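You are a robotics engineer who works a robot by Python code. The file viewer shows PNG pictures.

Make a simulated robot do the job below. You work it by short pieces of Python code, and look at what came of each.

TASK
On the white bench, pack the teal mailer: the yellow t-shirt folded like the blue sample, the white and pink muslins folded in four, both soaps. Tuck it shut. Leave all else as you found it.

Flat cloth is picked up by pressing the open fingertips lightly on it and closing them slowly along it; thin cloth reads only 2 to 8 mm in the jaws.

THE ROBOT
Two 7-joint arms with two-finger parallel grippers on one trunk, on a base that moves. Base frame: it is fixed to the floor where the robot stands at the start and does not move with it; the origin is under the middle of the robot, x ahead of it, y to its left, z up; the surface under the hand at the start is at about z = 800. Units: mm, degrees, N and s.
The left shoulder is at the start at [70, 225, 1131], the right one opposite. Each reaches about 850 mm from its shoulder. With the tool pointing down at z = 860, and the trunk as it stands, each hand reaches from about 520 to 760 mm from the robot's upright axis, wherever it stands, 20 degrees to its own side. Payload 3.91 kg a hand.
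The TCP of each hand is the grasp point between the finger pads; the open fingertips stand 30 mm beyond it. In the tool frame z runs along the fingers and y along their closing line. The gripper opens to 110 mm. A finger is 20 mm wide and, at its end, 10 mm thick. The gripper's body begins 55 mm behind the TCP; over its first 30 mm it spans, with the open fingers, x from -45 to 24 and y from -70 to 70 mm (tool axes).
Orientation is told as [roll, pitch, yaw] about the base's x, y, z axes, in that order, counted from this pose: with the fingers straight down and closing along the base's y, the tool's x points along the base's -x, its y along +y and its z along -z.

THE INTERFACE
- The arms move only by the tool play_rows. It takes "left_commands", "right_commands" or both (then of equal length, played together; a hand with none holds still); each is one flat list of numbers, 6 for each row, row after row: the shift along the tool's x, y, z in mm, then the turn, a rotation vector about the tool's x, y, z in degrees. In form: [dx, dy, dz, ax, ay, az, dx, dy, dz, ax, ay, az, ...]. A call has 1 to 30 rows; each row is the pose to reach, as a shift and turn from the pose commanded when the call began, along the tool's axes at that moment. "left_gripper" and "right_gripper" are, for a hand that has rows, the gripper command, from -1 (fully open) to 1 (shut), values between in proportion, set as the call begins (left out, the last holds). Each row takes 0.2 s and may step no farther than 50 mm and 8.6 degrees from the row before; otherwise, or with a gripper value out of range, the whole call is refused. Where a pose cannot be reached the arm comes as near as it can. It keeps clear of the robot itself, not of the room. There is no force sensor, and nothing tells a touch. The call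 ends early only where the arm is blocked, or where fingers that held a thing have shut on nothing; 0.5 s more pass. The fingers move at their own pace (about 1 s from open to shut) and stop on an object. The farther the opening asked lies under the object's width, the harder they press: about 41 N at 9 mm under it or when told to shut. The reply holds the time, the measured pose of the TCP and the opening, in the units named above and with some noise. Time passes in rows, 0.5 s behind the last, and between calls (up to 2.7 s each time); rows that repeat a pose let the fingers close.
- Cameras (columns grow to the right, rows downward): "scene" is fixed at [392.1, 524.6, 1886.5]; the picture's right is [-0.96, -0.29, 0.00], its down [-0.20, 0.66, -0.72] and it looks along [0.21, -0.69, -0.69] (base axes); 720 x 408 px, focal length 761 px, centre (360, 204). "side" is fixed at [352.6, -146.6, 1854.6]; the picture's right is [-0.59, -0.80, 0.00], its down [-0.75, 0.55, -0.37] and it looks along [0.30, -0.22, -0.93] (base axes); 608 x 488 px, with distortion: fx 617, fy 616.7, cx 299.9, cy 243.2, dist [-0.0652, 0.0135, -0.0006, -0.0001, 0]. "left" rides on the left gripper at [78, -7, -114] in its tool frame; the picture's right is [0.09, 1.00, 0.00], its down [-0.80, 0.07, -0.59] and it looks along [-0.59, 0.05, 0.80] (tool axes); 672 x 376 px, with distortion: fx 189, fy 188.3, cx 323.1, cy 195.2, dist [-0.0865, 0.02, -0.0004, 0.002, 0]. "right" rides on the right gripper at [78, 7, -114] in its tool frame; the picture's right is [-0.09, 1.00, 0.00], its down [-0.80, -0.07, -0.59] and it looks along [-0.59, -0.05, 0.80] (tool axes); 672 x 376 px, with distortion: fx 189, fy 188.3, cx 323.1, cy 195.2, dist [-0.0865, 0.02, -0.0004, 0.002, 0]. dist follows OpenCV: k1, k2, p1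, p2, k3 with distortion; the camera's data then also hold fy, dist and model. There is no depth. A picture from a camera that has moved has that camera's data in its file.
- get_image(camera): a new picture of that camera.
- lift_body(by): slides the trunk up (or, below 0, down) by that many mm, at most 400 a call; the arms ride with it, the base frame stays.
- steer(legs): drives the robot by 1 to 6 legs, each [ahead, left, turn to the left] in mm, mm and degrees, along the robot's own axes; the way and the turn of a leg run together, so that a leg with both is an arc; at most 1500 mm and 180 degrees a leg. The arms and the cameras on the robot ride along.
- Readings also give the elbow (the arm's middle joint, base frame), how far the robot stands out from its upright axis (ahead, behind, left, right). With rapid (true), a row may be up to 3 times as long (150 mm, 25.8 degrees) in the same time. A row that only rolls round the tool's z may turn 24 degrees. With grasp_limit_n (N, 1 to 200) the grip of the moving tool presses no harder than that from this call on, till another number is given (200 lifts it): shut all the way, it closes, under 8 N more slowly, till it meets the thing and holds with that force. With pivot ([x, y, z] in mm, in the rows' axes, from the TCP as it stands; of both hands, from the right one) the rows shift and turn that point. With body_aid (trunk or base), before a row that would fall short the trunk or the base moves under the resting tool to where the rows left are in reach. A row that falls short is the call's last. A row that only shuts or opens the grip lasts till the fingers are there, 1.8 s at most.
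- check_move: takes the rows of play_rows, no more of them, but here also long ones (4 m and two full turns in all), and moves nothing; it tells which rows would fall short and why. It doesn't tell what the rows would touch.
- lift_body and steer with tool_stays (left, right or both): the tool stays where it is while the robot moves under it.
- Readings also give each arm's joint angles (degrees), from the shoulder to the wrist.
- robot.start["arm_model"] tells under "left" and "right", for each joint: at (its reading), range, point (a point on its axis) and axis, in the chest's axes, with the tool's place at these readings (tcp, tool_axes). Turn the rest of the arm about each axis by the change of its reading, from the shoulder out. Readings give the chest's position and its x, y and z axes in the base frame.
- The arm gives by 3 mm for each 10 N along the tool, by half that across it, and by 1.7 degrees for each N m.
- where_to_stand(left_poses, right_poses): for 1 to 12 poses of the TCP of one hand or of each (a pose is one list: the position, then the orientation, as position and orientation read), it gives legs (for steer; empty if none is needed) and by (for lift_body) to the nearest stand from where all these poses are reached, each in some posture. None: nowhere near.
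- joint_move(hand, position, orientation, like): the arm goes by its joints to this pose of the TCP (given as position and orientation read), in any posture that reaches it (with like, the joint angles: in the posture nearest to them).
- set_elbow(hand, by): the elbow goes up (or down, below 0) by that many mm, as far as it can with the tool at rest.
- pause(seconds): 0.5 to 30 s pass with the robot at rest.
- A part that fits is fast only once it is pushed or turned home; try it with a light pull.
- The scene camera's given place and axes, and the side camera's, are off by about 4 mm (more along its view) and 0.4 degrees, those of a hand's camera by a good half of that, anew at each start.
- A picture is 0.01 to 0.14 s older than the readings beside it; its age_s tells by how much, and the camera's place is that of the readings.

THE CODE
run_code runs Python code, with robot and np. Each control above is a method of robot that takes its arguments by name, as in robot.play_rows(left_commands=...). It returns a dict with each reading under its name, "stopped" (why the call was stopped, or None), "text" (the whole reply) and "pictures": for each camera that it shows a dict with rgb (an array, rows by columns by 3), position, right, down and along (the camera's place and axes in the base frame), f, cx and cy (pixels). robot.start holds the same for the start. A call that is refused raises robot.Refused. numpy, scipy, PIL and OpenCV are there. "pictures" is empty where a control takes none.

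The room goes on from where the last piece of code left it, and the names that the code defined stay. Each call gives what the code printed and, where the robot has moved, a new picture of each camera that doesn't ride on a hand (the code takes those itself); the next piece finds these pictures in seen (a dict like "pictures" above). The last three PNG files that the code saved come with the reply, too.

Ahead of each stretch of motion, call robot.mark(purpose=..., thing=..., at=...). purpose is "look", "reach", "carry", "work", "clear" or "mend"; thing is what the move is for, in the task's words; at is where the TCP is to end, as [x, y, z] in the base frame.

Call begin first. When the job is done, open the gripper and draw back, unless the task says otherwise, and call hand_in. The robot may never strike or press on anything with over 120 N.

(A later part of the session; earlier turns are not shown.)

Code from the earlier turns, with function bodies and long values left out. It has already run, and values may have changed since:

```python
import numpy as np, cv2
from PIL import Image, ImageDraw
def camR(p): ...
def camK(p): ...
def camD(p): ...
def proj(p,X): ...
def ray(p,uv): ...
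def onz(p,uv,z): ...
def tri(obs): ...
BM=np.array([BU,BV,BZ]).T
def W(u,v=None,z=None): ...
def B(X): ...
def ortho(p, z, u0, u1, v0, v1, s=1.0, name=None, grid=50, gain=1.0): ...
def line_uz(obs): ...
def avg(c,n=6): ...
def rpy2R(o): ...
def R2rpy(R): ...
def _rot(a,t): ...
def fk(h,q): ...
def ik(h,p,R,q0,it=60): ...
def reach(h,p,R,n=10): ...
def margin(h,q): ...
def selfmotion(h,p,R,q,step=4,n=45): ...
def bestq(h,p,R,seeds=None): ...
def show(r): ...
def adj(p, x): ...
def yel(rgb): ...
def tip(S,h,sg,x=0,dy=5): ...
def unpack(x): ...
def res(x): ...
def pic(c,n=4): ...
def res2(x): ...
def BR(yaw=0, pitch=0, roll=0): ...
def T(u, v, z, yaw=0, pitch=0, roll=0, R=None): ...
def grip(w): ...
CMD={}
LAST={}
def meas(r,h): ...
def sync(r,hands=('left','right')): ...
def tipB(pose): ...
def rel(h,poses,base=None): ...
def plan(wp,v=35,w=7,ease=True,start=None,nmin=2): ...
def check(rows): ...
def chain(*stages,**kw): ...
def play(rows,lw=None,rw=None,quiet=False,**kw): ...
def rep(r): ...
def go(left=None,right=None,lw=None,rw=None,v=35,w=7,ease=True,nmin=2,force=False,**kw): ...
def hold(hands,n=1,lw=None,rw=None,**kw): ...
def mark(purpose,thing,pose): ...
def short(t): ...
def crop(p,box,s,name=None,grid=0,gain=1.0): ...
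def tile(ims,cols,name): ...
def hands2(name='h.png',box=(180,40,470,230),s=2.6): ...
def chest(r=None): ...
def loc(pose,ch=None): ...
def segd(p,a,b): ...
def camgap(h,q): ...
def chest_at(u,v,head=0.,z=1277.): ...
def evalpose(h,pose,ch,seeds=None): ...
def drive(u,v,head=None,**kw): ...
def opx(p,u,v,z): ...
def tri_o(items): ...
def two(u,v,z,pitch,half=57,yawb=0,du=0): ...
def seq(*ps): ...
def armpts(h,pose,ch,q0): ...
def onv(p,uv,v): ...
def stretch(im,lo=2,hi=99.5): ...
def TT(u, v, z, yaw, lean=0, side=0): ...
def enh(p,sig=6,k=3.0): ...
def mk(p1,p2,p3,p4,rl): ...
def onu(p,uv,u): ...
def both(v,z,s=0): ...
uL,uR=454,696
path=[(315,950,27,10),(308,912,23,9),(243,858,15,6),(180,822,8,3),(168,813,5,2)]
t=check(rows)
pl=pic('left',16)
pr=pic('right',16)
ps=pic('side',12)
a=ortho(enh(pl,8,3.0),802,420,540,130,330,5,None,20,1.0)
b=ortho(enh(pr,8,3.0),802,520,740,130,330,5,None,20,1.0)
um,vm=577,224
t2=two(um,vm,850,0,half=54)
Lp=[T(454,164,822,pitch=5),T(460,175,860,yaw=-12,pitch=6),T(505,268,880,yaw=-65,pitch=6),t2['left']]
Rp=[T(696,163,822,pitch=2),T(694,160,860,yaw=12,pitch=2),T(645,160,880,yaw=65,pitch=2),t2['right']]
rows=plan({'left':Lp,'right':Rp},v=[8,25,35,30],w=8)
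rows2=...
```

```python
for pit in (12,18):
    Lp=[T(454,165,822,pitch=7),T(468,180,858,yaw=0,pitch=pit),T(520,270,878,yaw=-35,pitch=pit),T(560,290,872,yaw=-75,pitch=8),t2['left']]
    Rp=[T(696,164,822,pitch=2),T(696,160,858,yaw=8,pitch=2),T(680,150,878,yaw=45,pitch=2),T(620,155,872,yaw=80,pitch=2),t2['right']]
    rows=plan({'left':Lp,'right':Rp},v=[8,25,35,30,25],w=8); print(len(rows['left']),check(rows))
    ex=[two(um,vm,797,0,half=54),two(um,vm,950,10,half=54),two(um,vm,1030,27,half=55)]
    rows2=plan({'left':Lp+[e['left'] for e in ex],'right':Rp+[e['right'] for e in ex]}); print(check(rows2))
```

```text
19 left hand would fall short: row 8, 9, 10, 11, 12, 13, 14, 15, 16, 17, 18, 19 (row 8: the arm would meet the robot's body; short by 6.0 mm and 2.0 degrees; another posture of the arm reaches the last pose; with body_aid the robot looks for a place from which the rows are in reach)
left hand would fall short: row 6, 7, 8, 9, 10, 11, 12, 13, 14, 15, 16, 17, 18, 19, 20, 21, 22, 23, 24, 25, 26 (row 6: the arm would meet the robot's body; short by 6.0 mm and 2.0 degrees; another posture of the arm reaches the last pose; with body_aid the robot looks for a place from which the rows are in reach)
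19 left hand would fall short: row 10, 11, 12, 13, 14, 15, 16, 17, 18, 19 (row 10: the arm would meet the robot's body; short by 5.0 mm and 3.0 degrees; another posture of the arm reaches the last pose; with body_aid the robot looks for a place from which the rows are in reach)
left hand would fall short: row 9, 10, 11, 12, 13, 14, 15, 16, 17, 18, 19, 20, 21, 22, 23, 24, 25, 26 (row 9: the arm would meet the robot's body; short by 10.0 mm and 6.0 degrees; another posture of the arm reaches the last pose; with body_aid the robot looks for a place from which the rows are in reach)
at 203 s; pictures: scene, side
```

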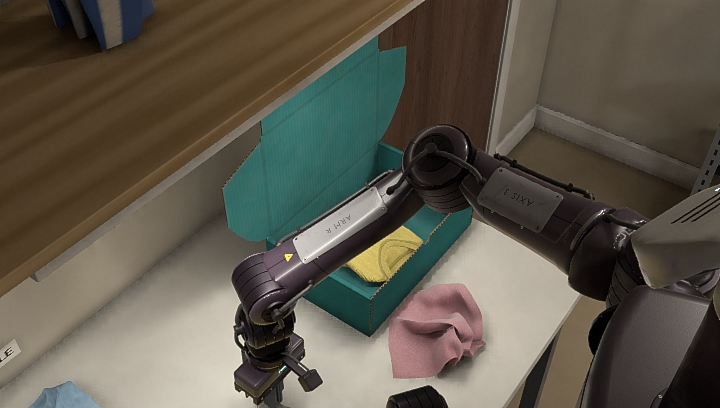

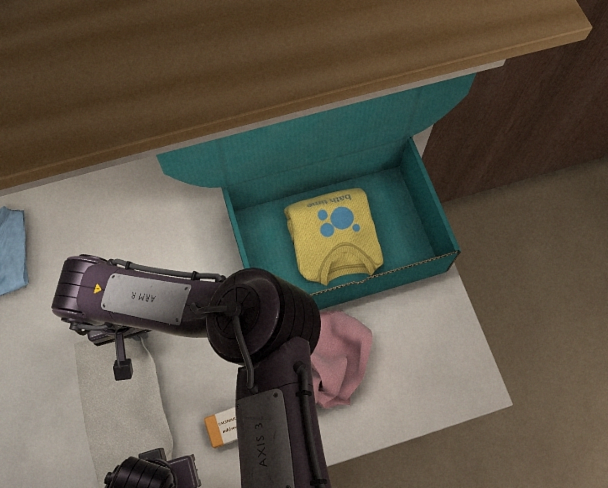

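```python
ex=[two(um,vm,797,0,half=54),two(um,vm,950,10,half=54),two(um,vm,1030,27,half=55)]
for pit,rl,zz in ((25,0,865),(22,-10,860),(28,-10,860)):
    Lp=[T(454,165,822,pitch=7),T(480,185,850,yaw=0,pitch=pit*.8,roll=rl/2),T(545,270,zz,yaw=-35,pitch=pit,roll=rl),T(570,285,zz,yaw=-78,pitch=pit*.6,roll=rl/2),t2['left']]
    Rp=[T(696,164,822,pitch=2),T(696,160,858,yaw=8,pitch=2),T(680,150,878,yaw=45,pitch=2),T(620,155,872,yaw=80,pitch=2),t2['right']]
    rows=plan({'left':Lp,'right':Rp},v=[8,25,35,30,25],w=8); print(pit,rl,len(rows['left']),short(check(rows)))
    rows2=plan({'left':Lp+[e['left'] for e in ex],'right':Rp+[e['right'] for e in ex]}); print(len(rows2['left']),check(rows2))
ch=chest_at(108,214,-2.2)
print(evalpose('left',ex[0]['left'],ch),evalpose('right',ex[0]['right'],ch))
ch=chest_at(108,224,-19.5)
print(evalpose('left',ex[0]['left'],ch),evalpose('right',ex[0]['right'],ch))
```

```text
25 0 20 left hand would fall short: row 18, 19, 20 (row 18: the arm would meet the robot's body; short by 3.0 mm and 3.0 degrees; another posture of the arm reaches the last pose)
29 left hand would fall short: row 17, 18, 19, 20, 21, 22, 23, 24, 25, 26 (row 17: the arm would meet the robot's body; short by 5.0 mm and 6.0 degrees; another posture of the arm reaches the last pose; with body_aid the robot looks for a place from which the rows are in reach)
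22 -10 20 left hand would fall short: row 17, 18, 19, 20 (row 17: the arm would meet the robot's body; short by 4.0 mm and 6.0 degrees; another posture of the arm reaches the last pose)
27 left hand would fall short: row 16, 17, 18, 19, 20, 21, 22, 23, 24 (row 16: the arm would meet the robot's body; short by 7.0 mm and 8.0 degrees; another posture of the arm reaches the last pose; with body_aid the robot looks for a place from which the rows are in reach)
28 -10 22 left hand would fall short: row 19, 20, 21, 22 (row 19: the arm would meet the robot's body; short by 4.0 mm and 5.0 degrees; another posture of the arm reaches the last pose)
30 left hand would fall short: row 18, 19, 20, 21, 22, 23, 24, 25, 26, 27, 28, 29, 30 (row 18: the arm would meet the robot's body; short by 6.0 mm and 8.0 degrees; another posture of the arm reaches the last pose; with body_aid the robot looks for a place from which the rows are in reach)
8 [19, -14, -35, 70, -2, -94, -68] 25 [83, 38, -118, 97, -59, -9, 75]
16 [10, -4, -24, 88, 3, -98, -69] 25 [85, 13, -121, 81, -58, 0, 70]
at 203 s; pictures: scene, side
```

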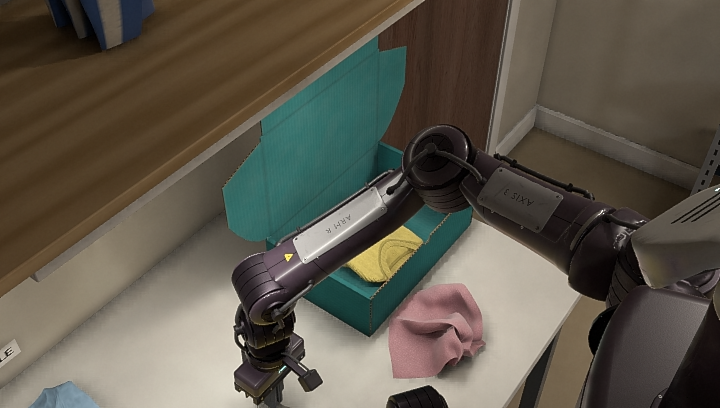

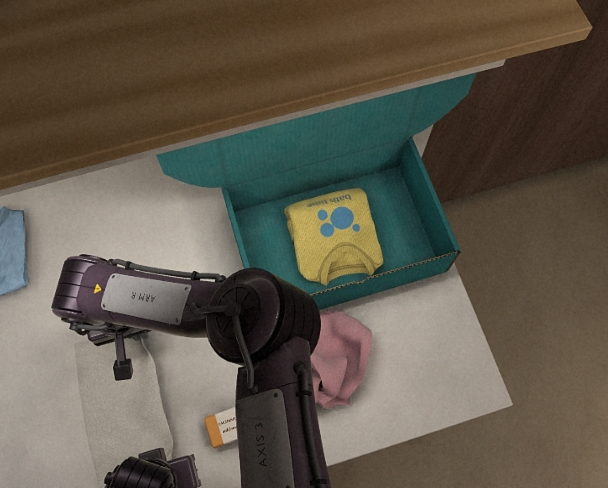

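```python
Lp=[T(454,165,822,pitch=7),T(480,185,850,yaw=0,pitch=20),T(545,275,865,yaw=-35,pitch=25),T(565,290,865,yaw=-60,pitch=22)]
Rp=[T(696,164,822,pitch=2),T(696,160,858,yaw=8,pitch=2),T(675,150,872,yaw=45,pitch=2),T(640,150,870,yaw=68,pitch=2)]
rows=plan({'left':Lp,'right':Rp},v=[8,25,35,30],w=8); t=check(rows); print(len(rows['left']),t)
if 'every row' in t:
    mark('clear','white muslin',Rp[0])
    r=hold(['left','right'],2,lw=34,rw=34,grasp_limit_n=200,quiet=True)
    mark('reach','white muslin',t2['right'])
    r=play(rows)
    drive(112,224,-19.5,tool_stays='both')
    pl=pic('left',6); pr=pic('right',6)
    ortho(enh(pl,8,3.0),802,420,740,110,350,3,'l.png',20,1.0)
    ortho(enh(pr,8,3.0),802,420,740,110,350,3,'r.png',20,1.0)
```

```text
15 every row is in reach
t 207.5 base [173.8, 165.4, -2.2] chest z 1276.4
  left tip [565.7 291.6 864.5] err [ 0.7  1.6 -0.5] ang 0.3 w 34.2 q [12, 2, -42, 100, -21, -88, -13] el [183. 470. 987.]
  right tip [640.2 151.6 869.4] err [ 0.2  1.6 -0.6] ang 0.3 w 34.2 q [100, 38, -126, 97, -59, 2, 96] el [ 524.  -75. 1308.]
base uv [110.4 220.2] heading -19.3
t 210.5 base [177.6, 170.7, -19.3] chest z 1275.6
  left tip [565.3 291.9 864.9] err [0. 0. 0.] ang 0.0 w 34.2 q [1, 12, -30, 114, -18, -90, -10] el [203. 502. 981.]
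  right tip [640.4 151.6 870. ] err [0. 0. 0.] ang 0.0 w 34.2 q [96, 14, -121, 79, -60, 9, 89] el [ 476.  -56. 1296.]
at 210 s; pictures: scene, side, l.png, r.png
```

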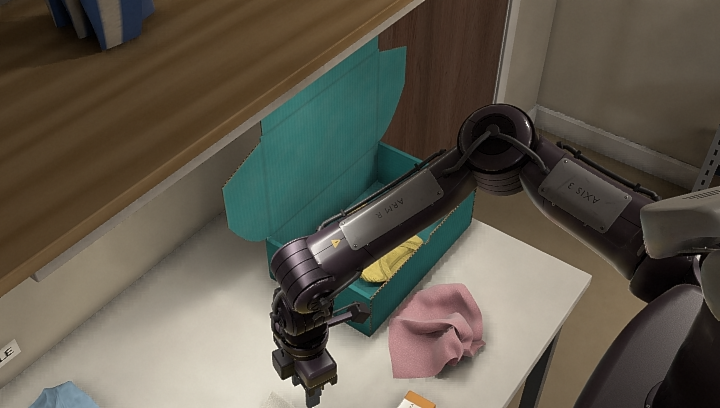

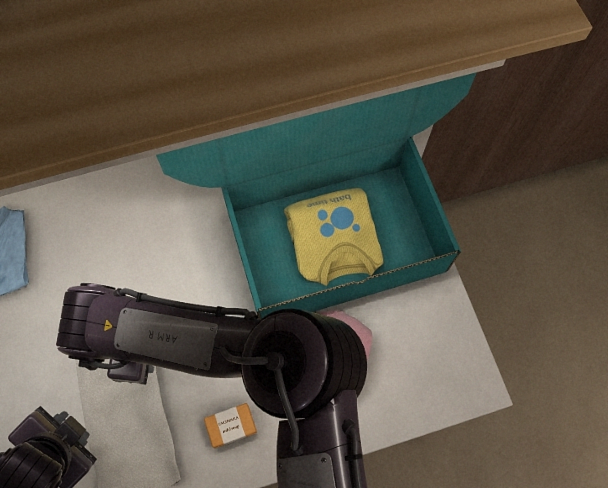

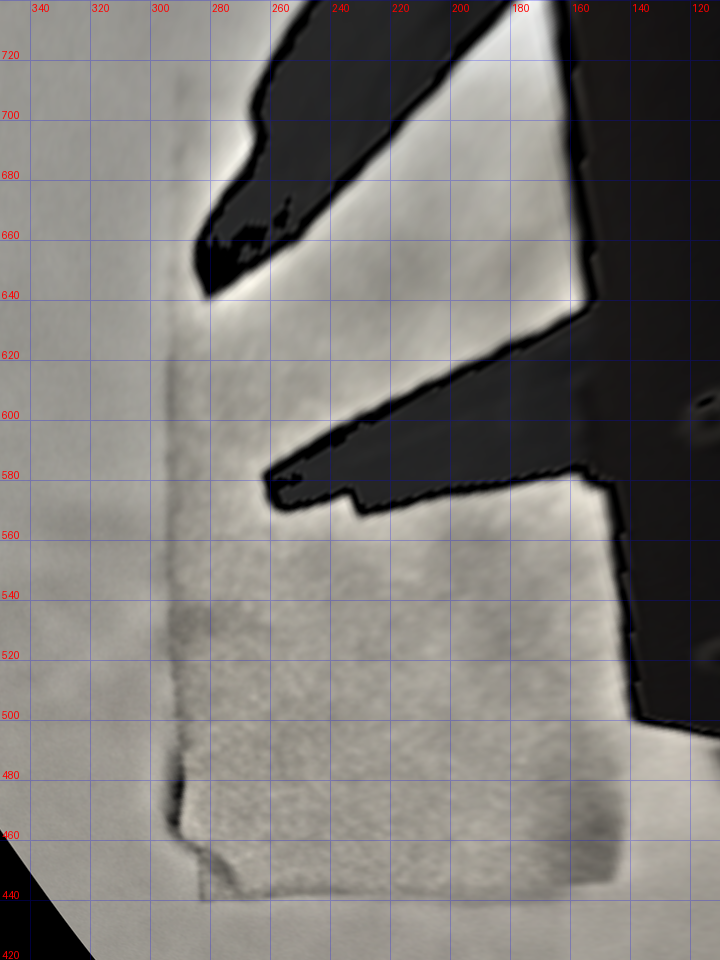

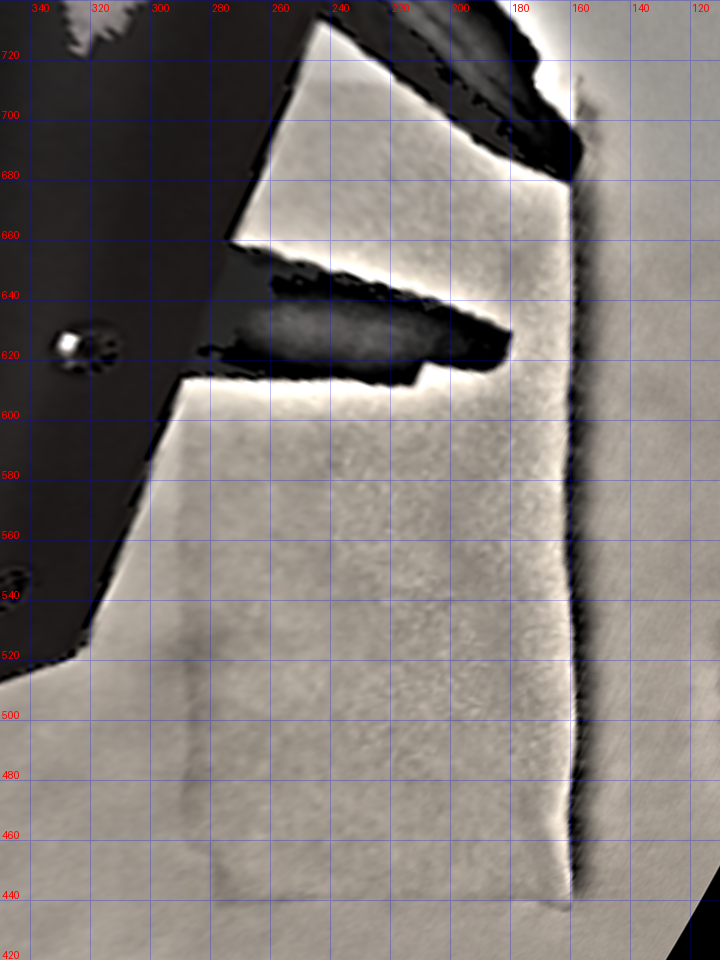

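```python
um,vm=576.5,222
a=two(um,vm,830,2,half=55); b=two(um,vm,808,0,half=54); c=two(um,vm,797.5,0,half=54)
rows=plan(seq(a,b,c),v=[25,15,6],w=7); t=check(rows); print(len(rows['left']),t)
ex=[two(um,vm,950,12,half=54),two(um,vm,1030,27,half=55)]
print(check(plan(seq(a,b,c,*ex))))
def tilt(h):
    R=meas(LAST['r'],h)[1]; y=R[:,1]@BM; z=R[:,2]@BM
    return 'closing line %s rises %.2f deg; lean of fingers u %.2f v %.2f'%(y[:2].round(2),np.degrees(np.arcsin(y[2])),np.degrees(z[0]),np.degrees(z[1]))
if 'every row' in t:
    mark('reach','white muslin',c['right'])
    r=play(rows)
    for h in ('left','right'): print(h,tilt(h))
```

```text
12 every row is in reach
every row is in reach
t 212.9 base [177.6, 170.7, -19.3] chest z 1273.2
  left tip [576.4 275.6 801.2] err [-0.1 -0.4  3.7] ang 0.3 w 34.2 q [9, -8, -14, 88, -31, -100, -44] el [246. 402. 984.]
  right tip [576.6 168.4 801.4] err [0.1 0.4 3.9] ang 0.1 w 34.2 q [91, 11, -127, 85, -53, 4, 75] el [ 479.  -43. 1266.]
left closing line [ 1. -0.] rises 0.30 deg; lean of fingers u 0.30 v -0.00
right closing line [-1.  0.] rises -0.10 deg; lean of fingers u 0.10 v 0.10
at 213 s; pictures: scene, side
```

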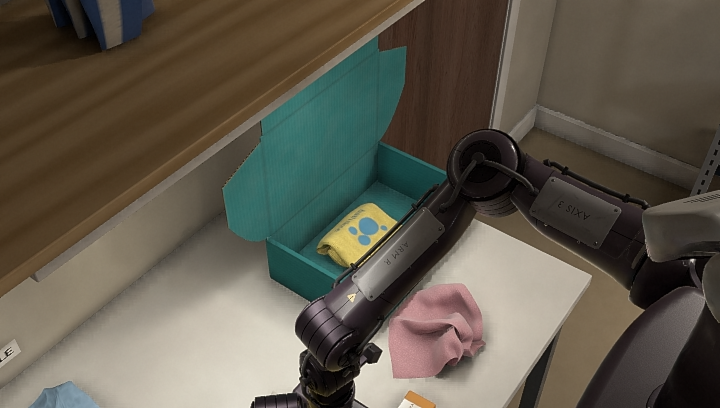

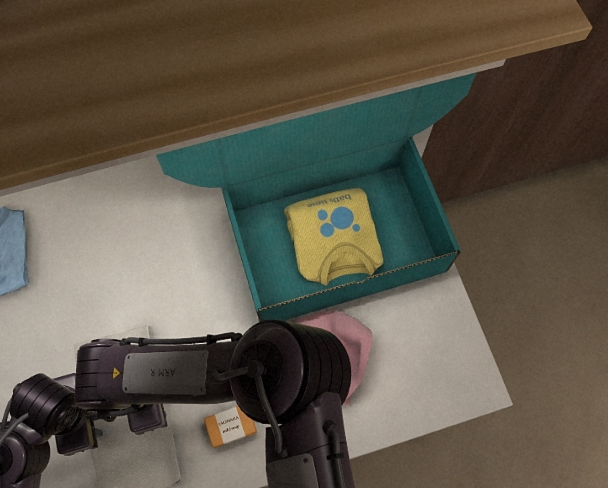

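```python
mark('work','white muslin',CMD['right'])
r=hold(['left','right'],7,lw=0,rw=0,grasp_limit_n=7)
pl=pic('left',6); pr=pic('right',6)
a=crop(enh(pl,8,2.0),(130,60,520,230),3,'l.png',20,1.0)
b=crop(enh(pr,8,2.0),(130,60,520,230),3,'r.png',20,1.0)
```

```text
t 217.5 base [177.6, 170.7, -19.3] chest z 1272.8
  left tip [577.2 275.1 801.2] err [ 0.7 -0.9  3.7] ang 0.3 w 2.0 q [9, -8, -14, 88, -31, -100, -45] el [247. 402. 984.]
  right tip [576.1 169.3 801.4] err [-0.4  1.3  3.9] ang 0.4 w 12.8 q [91, 11, -127, 85, -53, 4, 75] el [ 478.  -44. 1266.]
at 218 s; pictures: scene, side, l.png, r.png
```

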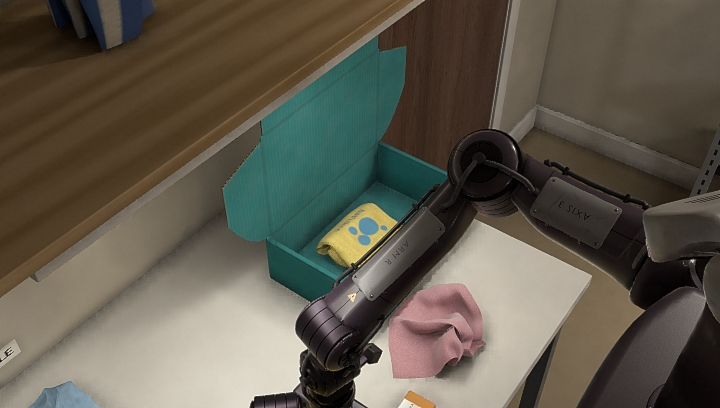

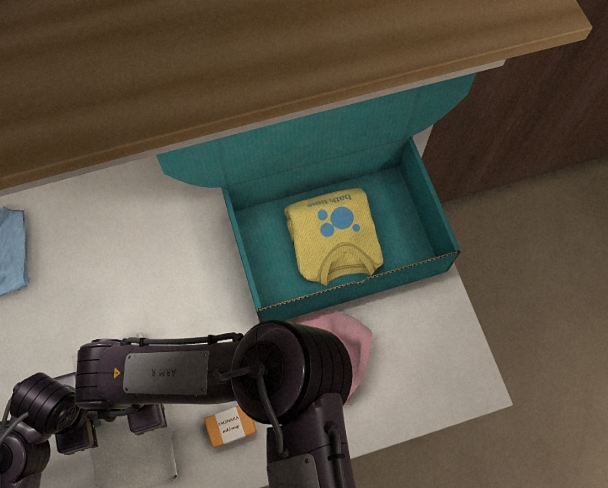

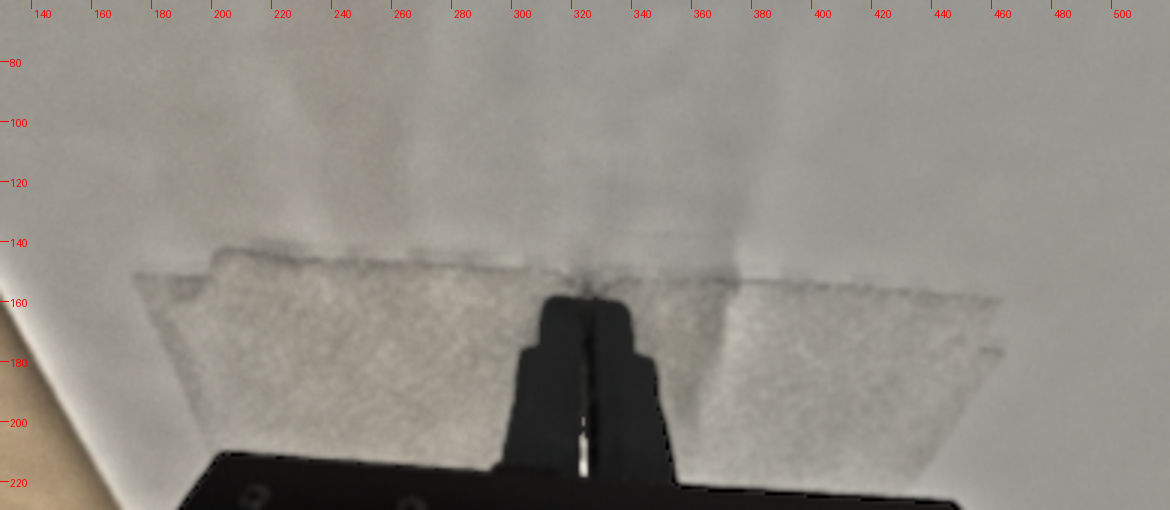

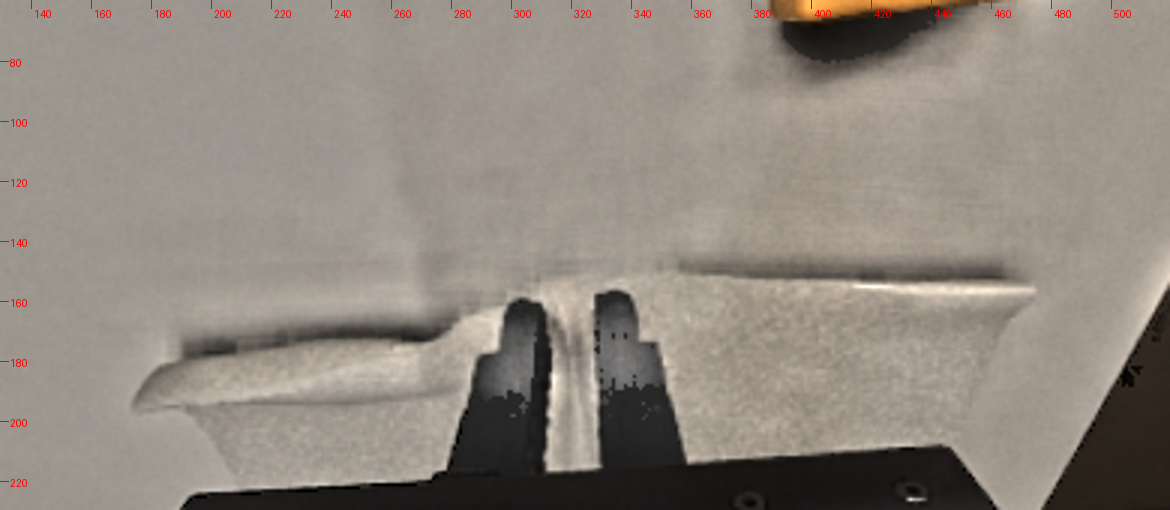

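```python
r=robot.get_image(camera='right'); print(r['text'][:600])
pl=pic('left',12); pr=pic('right',12); ps=pic('side',8)
ortho(enh(pl,8,3.0),802,430,730,190,320,3,'l.png',20,1.0)
ortho(enh(pr,8,2.0),802,430,730,130,260,3,'r.png',20,1.0)
a=Image.open('l.png'); b=Image.open('r.png'); c=ortho(enh(ps,8,3.0),802,430,730,130,320,3,None,20,1.0)
tile([a,b,c],3,'l.png')
crop(pr,(160,130,380,230),6,'r.png',20,1.0)
```

```text
taken
at 218 s; pictures: l.png, r.png
```

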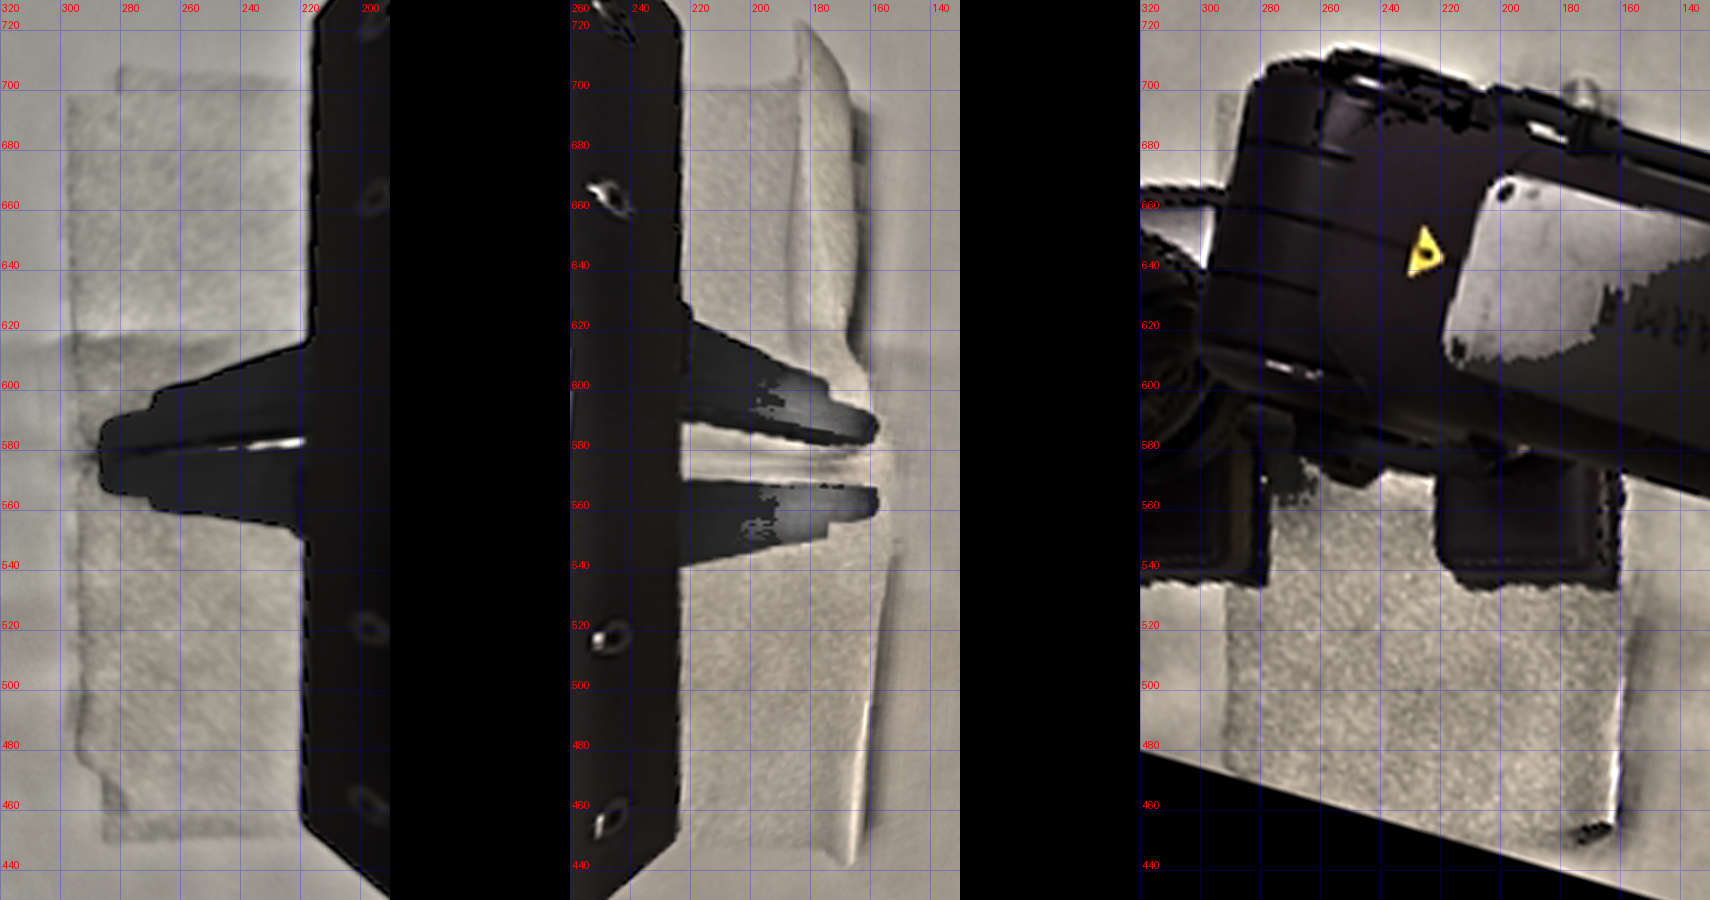

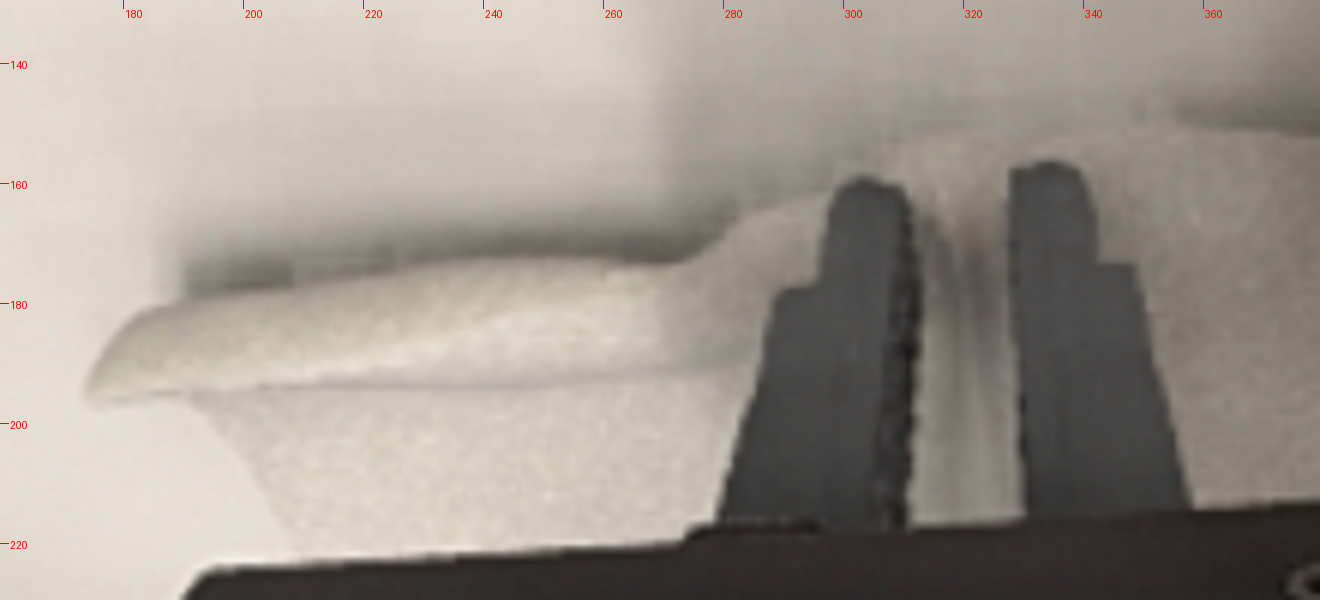

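```python
r=hold(['left','right'],3,lw=0,rw=0,grasp_limit_n=22)
pl=pic('left',8); pr=pic('right',8)
a=ortho(enh(pl,8,3.0),802,430,730,190,320,3,None,20,1.0)
b=ortho(enh(pr,8,2.0),802,430,730,130,260,3,None,20,1.0)
tile([a,b],2,'l.png')
crop(pr,(160,130,490,230),4,'r.png',20,1.0)
```

```text
t 218.3 base [177.6, 170.8, -19.3] chest z 1272.8
  left tip [577.1 275.  801.2] err [ 0.6 -1.   3.7] ang 0.5 w 1.9 q [9, -8, -14, 88, -31, -100, -45] el [246. 401. 983.]
  right tip [576.5 169.6 801.4] err [-0.   1.6  3.9] ang 0.5 w 7.5 q [91, 11, -127, 85, -53, 4, 75] el [ 478.  -44. 1266.]
at 219 s; pictures: scene, side, l.png, r.png
```

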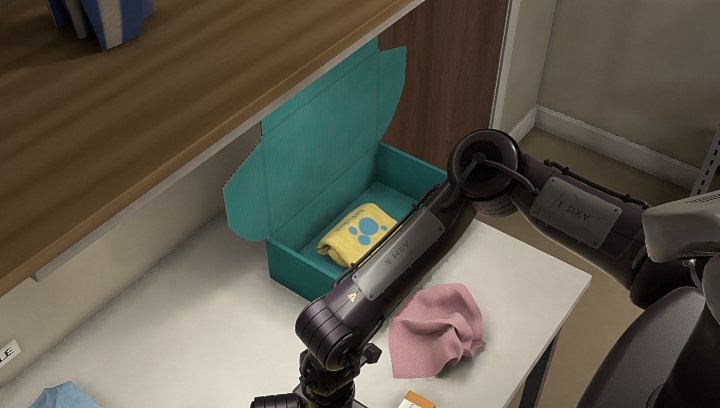

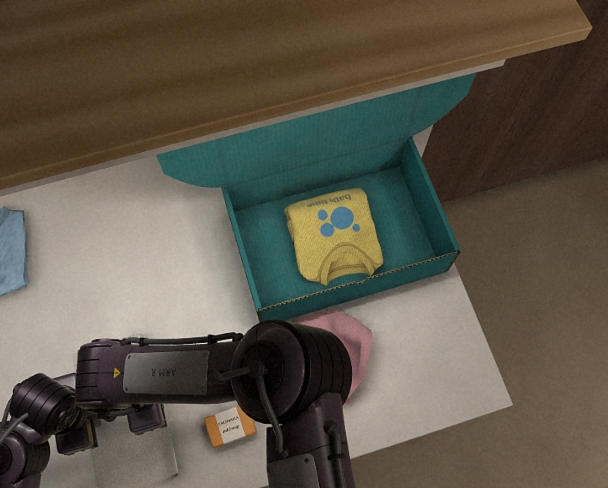

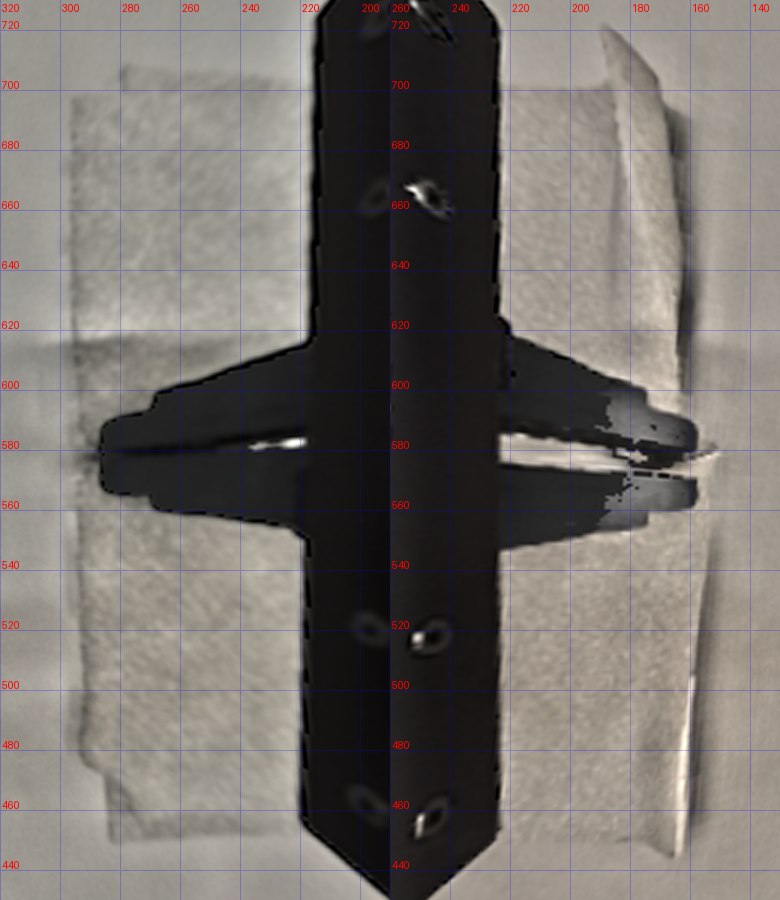

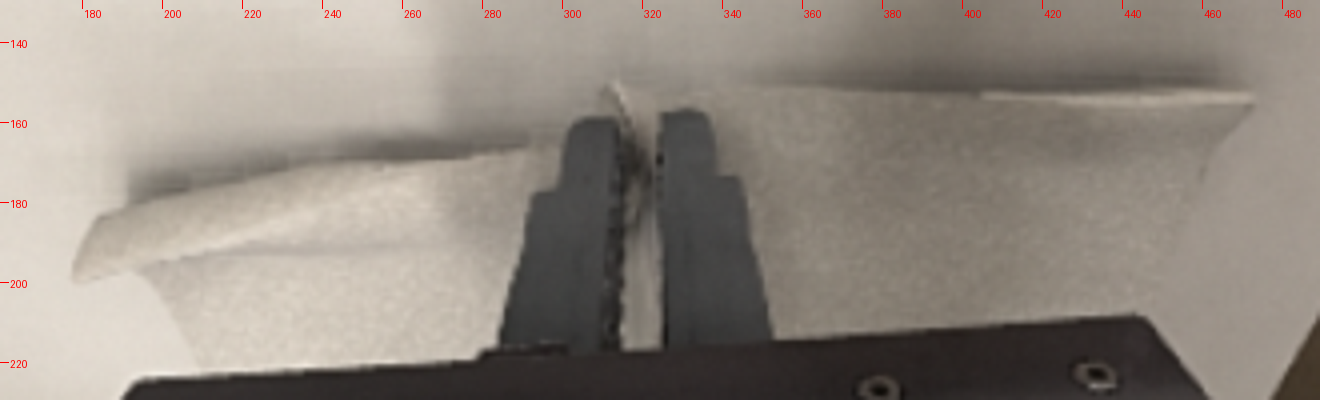

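```python
ps_=[two(um,vm,812,0,half=54),two(um,vm,880,5,half=54),two(um,vm,965,15,half=54.5)]
rows=plan(seq(*ps_),v=[6,22,28]); t=check(rows); print(len(rows['left']),t)
if 'every row' in t:
    mark('work','white muslin',rows['right'][-1])
    r=play(rows)
    pl=pic('left',8); pr=pic('right',8); ps=pic('side',6)
    a=crop(enh(pl,8,2.0),(250,40,400,200),5,'l.png',20,1.0)
    b=crop(enh(pr,8,2.0),(250,40,400,200),5,'r.png',20,1.0)
    tile([a,b],2,'l.png')
    crop(enh(ps,8,2.0),(0,300,260,488),4,'r.png',20,1.0)
```

```text
11 every row is in reach
t 221.3 base [177.6, 170.7, -19.3] chest z 1275.1
  left tip [576.6 275.7 965.5] err [ 0.1 -0.8  0.5] ang 0.1 w 1.9 q [9, -7, -21, 115, -23, -114, -49] el [244. 401. 985.]
  right tip [576.8 167.8 965.3] err [0.3 0.3 0.3] ang 0.1 w 1.9 q [111, 20, -117, 111, -64, -4, 89] el [ 453.  -88. 1369.]
at 222 s; pictures: scene, side, l.png, r.png
```

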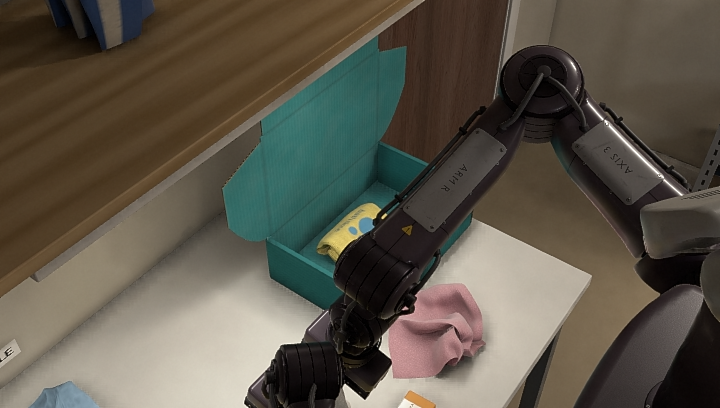

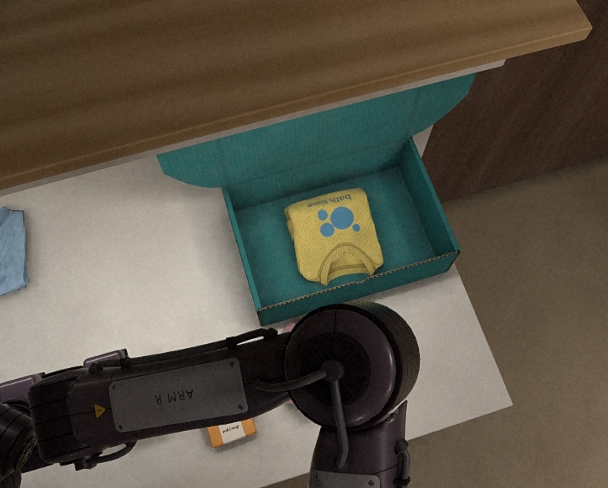

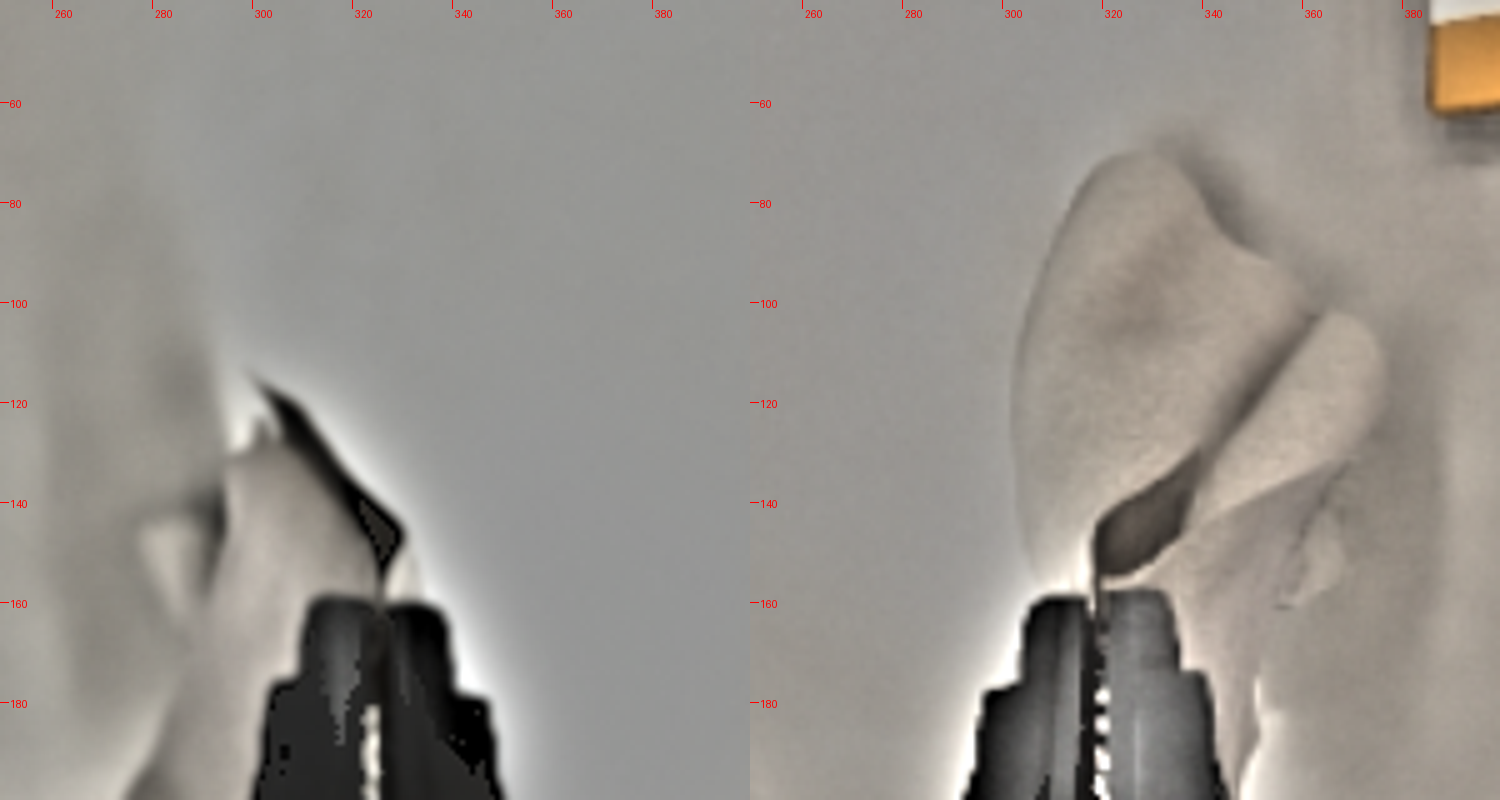

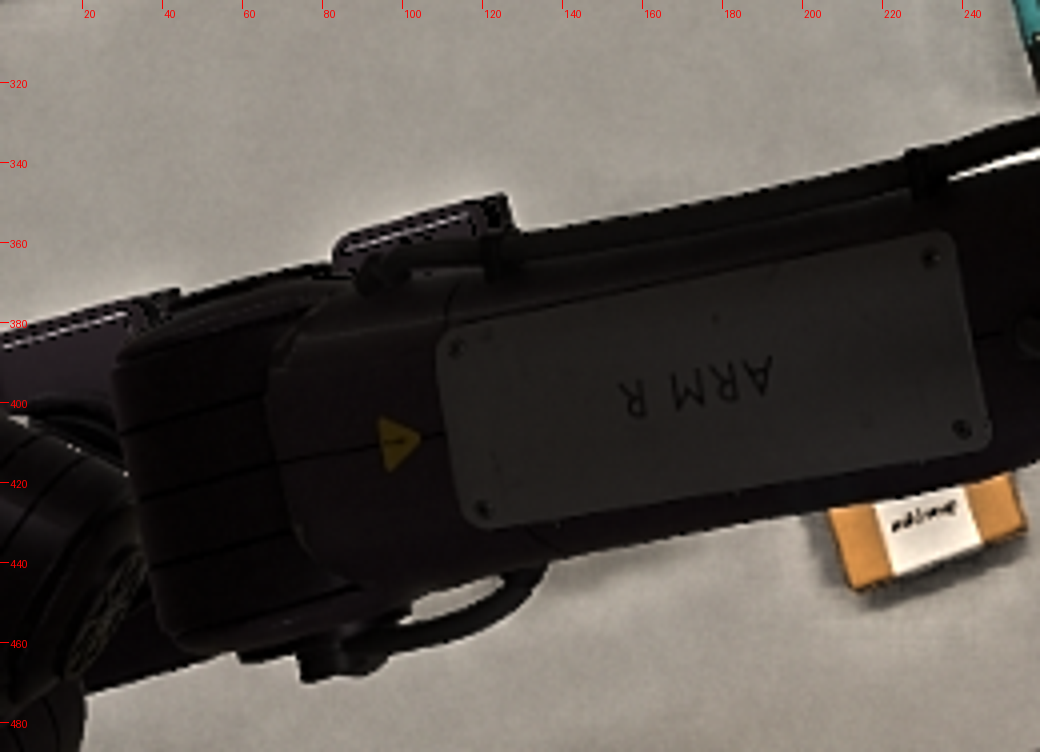

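```python
pl=pic('left',12); pr=pic('right',12); pc=pic('scene',8)
crop(enh(pl,10,2.0),(220,40,420,240),5,'l.png',20,1.0)
crop(enh(pr,10,2.0),(240,30,440,240),5,'r.png',20,1.0)
for nm,p in (('L',pl),('R',pr)):
  for z in (800,840,880,920):
    print(nm,z,[(v,proj(p,W(576,v,z)).round(0).tolist()) for v in (120,150,180,220,260,290)])
```

```text
L 800 [(120, [295.0, 197.0]), (150, [295.0, 185.0]), (180, [295.0, 172.0]), (220, [295.0, 151.0]), (260, [295.0, 128.0]), (290, [296.0, 109.0])]
L 840 [(120, [299.0, 210.0]), (150, [299.0, 198.0]), (180, [299.0, 183.0]), (220, [299.0, 162.0]), (260, [299.0, 137.0]), (290, [300.0, 116.0])]
L 880 [(120, [302.0, 225.0]), (150, [303.0, 212.0]), (180, [303.0, 198.0]), (220, [304.0, 175.0]), (260, [304.0, 148.0]), (290, [305.0, 125.0])]
L 920 [(120, [307.0, 244.0]), (150, [308.0, 231.0]), (180, [308.0, 216.0]), (220, [309.0, 192.0]), (260, [311.0, 163.0]), (290, [312.0, 136.0])]
R 800 [(120, [348.0, 84.0]), (150, [348.0, 106.0]), (180, [348.0, 126.0]), (220, [349.0, 150.0]), (260, [349.0, 170.0]), (290, [349.0, 184.0])]
R 840 [(120, [343.0, 88.0]), (150, [344.0, 113.0]), (180, [344.0, 135.0]), (220, [345.0, 160.0]), (260, [346.0, 182.0]), (290, [346.0, 196.0])]
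R 880 [(120, [337.0, 93.0]), (150, [338.0, 121.0]), (180, [339.0, 145.0]), (220, [340.0, 173.0]), (260, [341.0, 196.0]), (290, [342.0, 211.0])]
R 920 [(120, [328.0, 100.0]), (150, [330.0, 132.0]), (180, [332.0, 160.0]), (220, [334.0, 190.0]), (260, [336.0, 214.0]), (290, [337.0, 230.0])]
at 222 s; pictures: l.png, r.png
```

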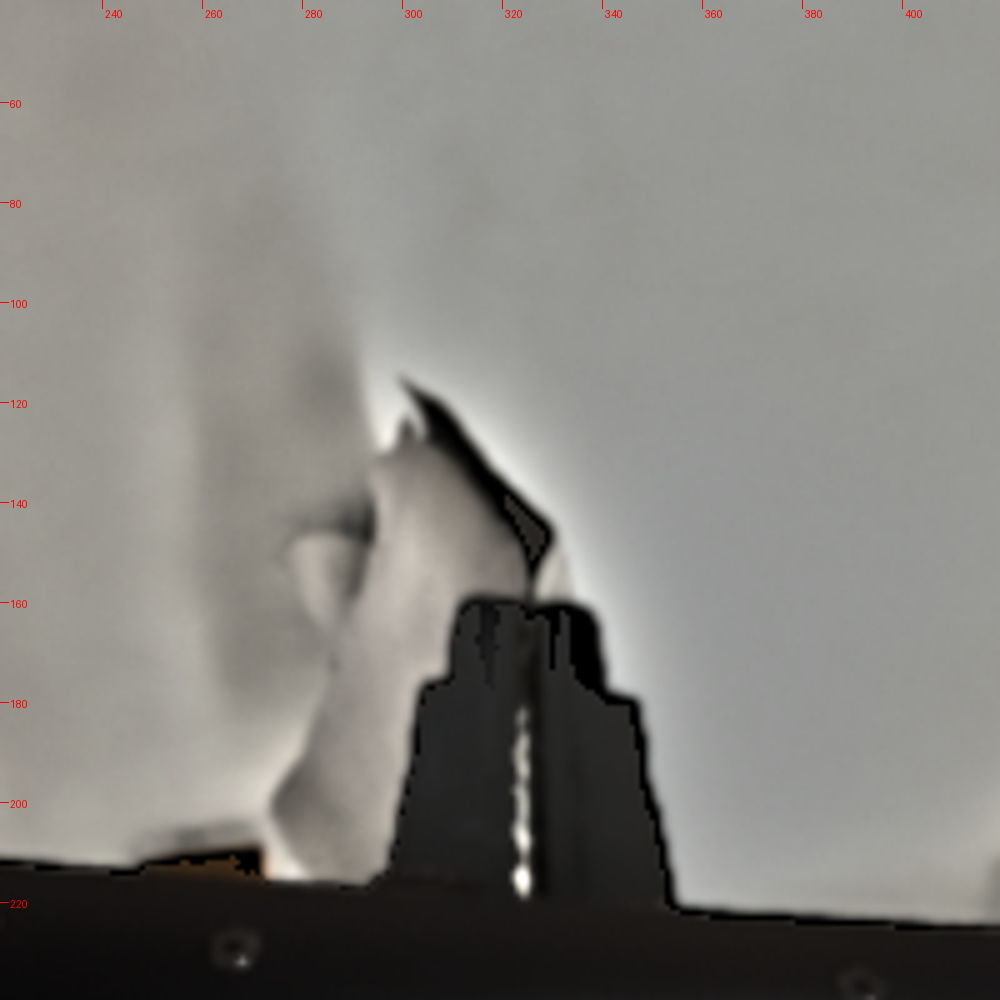

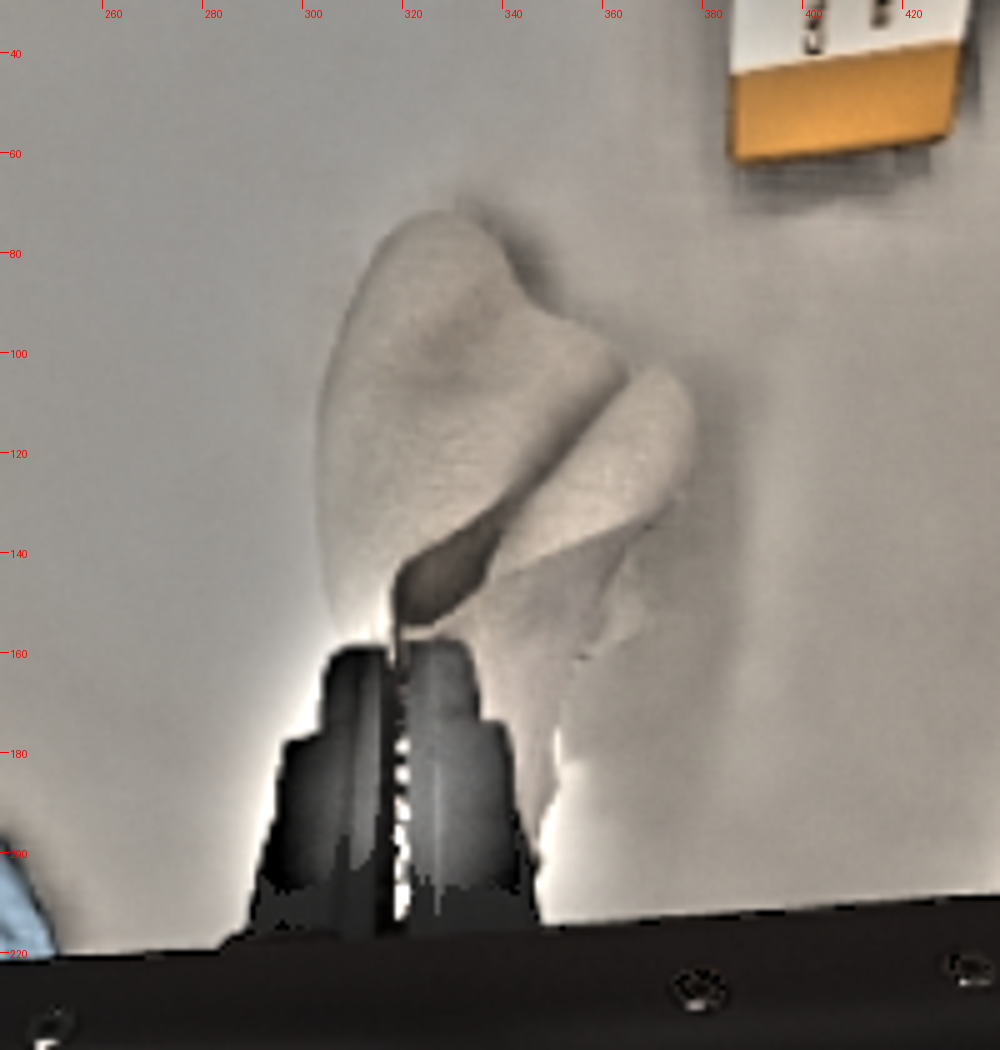

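```python
ps_=[two(620,255,948,15,half=54.5),two(675,295,932,14,half=54.5),two(662,322,902,12,half=54.5),two(595,335,850,6,half=54.5),two(538,340,816,0,half=54.5)]
rows=plan(seq(*ps_),v=[28,26,16,24,22]); t=check(rows); print(len(rows['left']),t)
if 'every row' in t:
    mark('mend','white muslin',rows['right'][-1])
    r=play(rows)
    pl=pic('left',8); pr=pic('right',8); ps=pic('side',6)
    a=ortho(enh(pl,8,2.5),802,480,760,300,460,3,None,20,1.0)
    b=ortho(enh(pr,8,2.0),802,480,760,100,360,3,None,20,1.0)
    tile([a,b],2,'l.png')
    crop(enh(pr,8,2.0),(130,0,500,230),3,'r.png',20,1.0)
```

```text
16 every row is in reach
t 225.6 base [177.6, 170.7, -19.3] chest z 1276.7
  left tip [538.4 394.6 815.7] err [ 0.4  0.1 -0.3] ang 0.3 w 1.9 q [-2, -6, 1, 105, -27, -104, -65] el [187. 413. 978.]
  right tip [538.  286.8 816.3] err [-0.   1.3  0.3] ang 0.1 w 1.9 q [88, -6, -121, 78, -60, 4, 85] el [ 477.   44. 1255.]
at 226 s; pictures: scene, side, l.png, r.png
```

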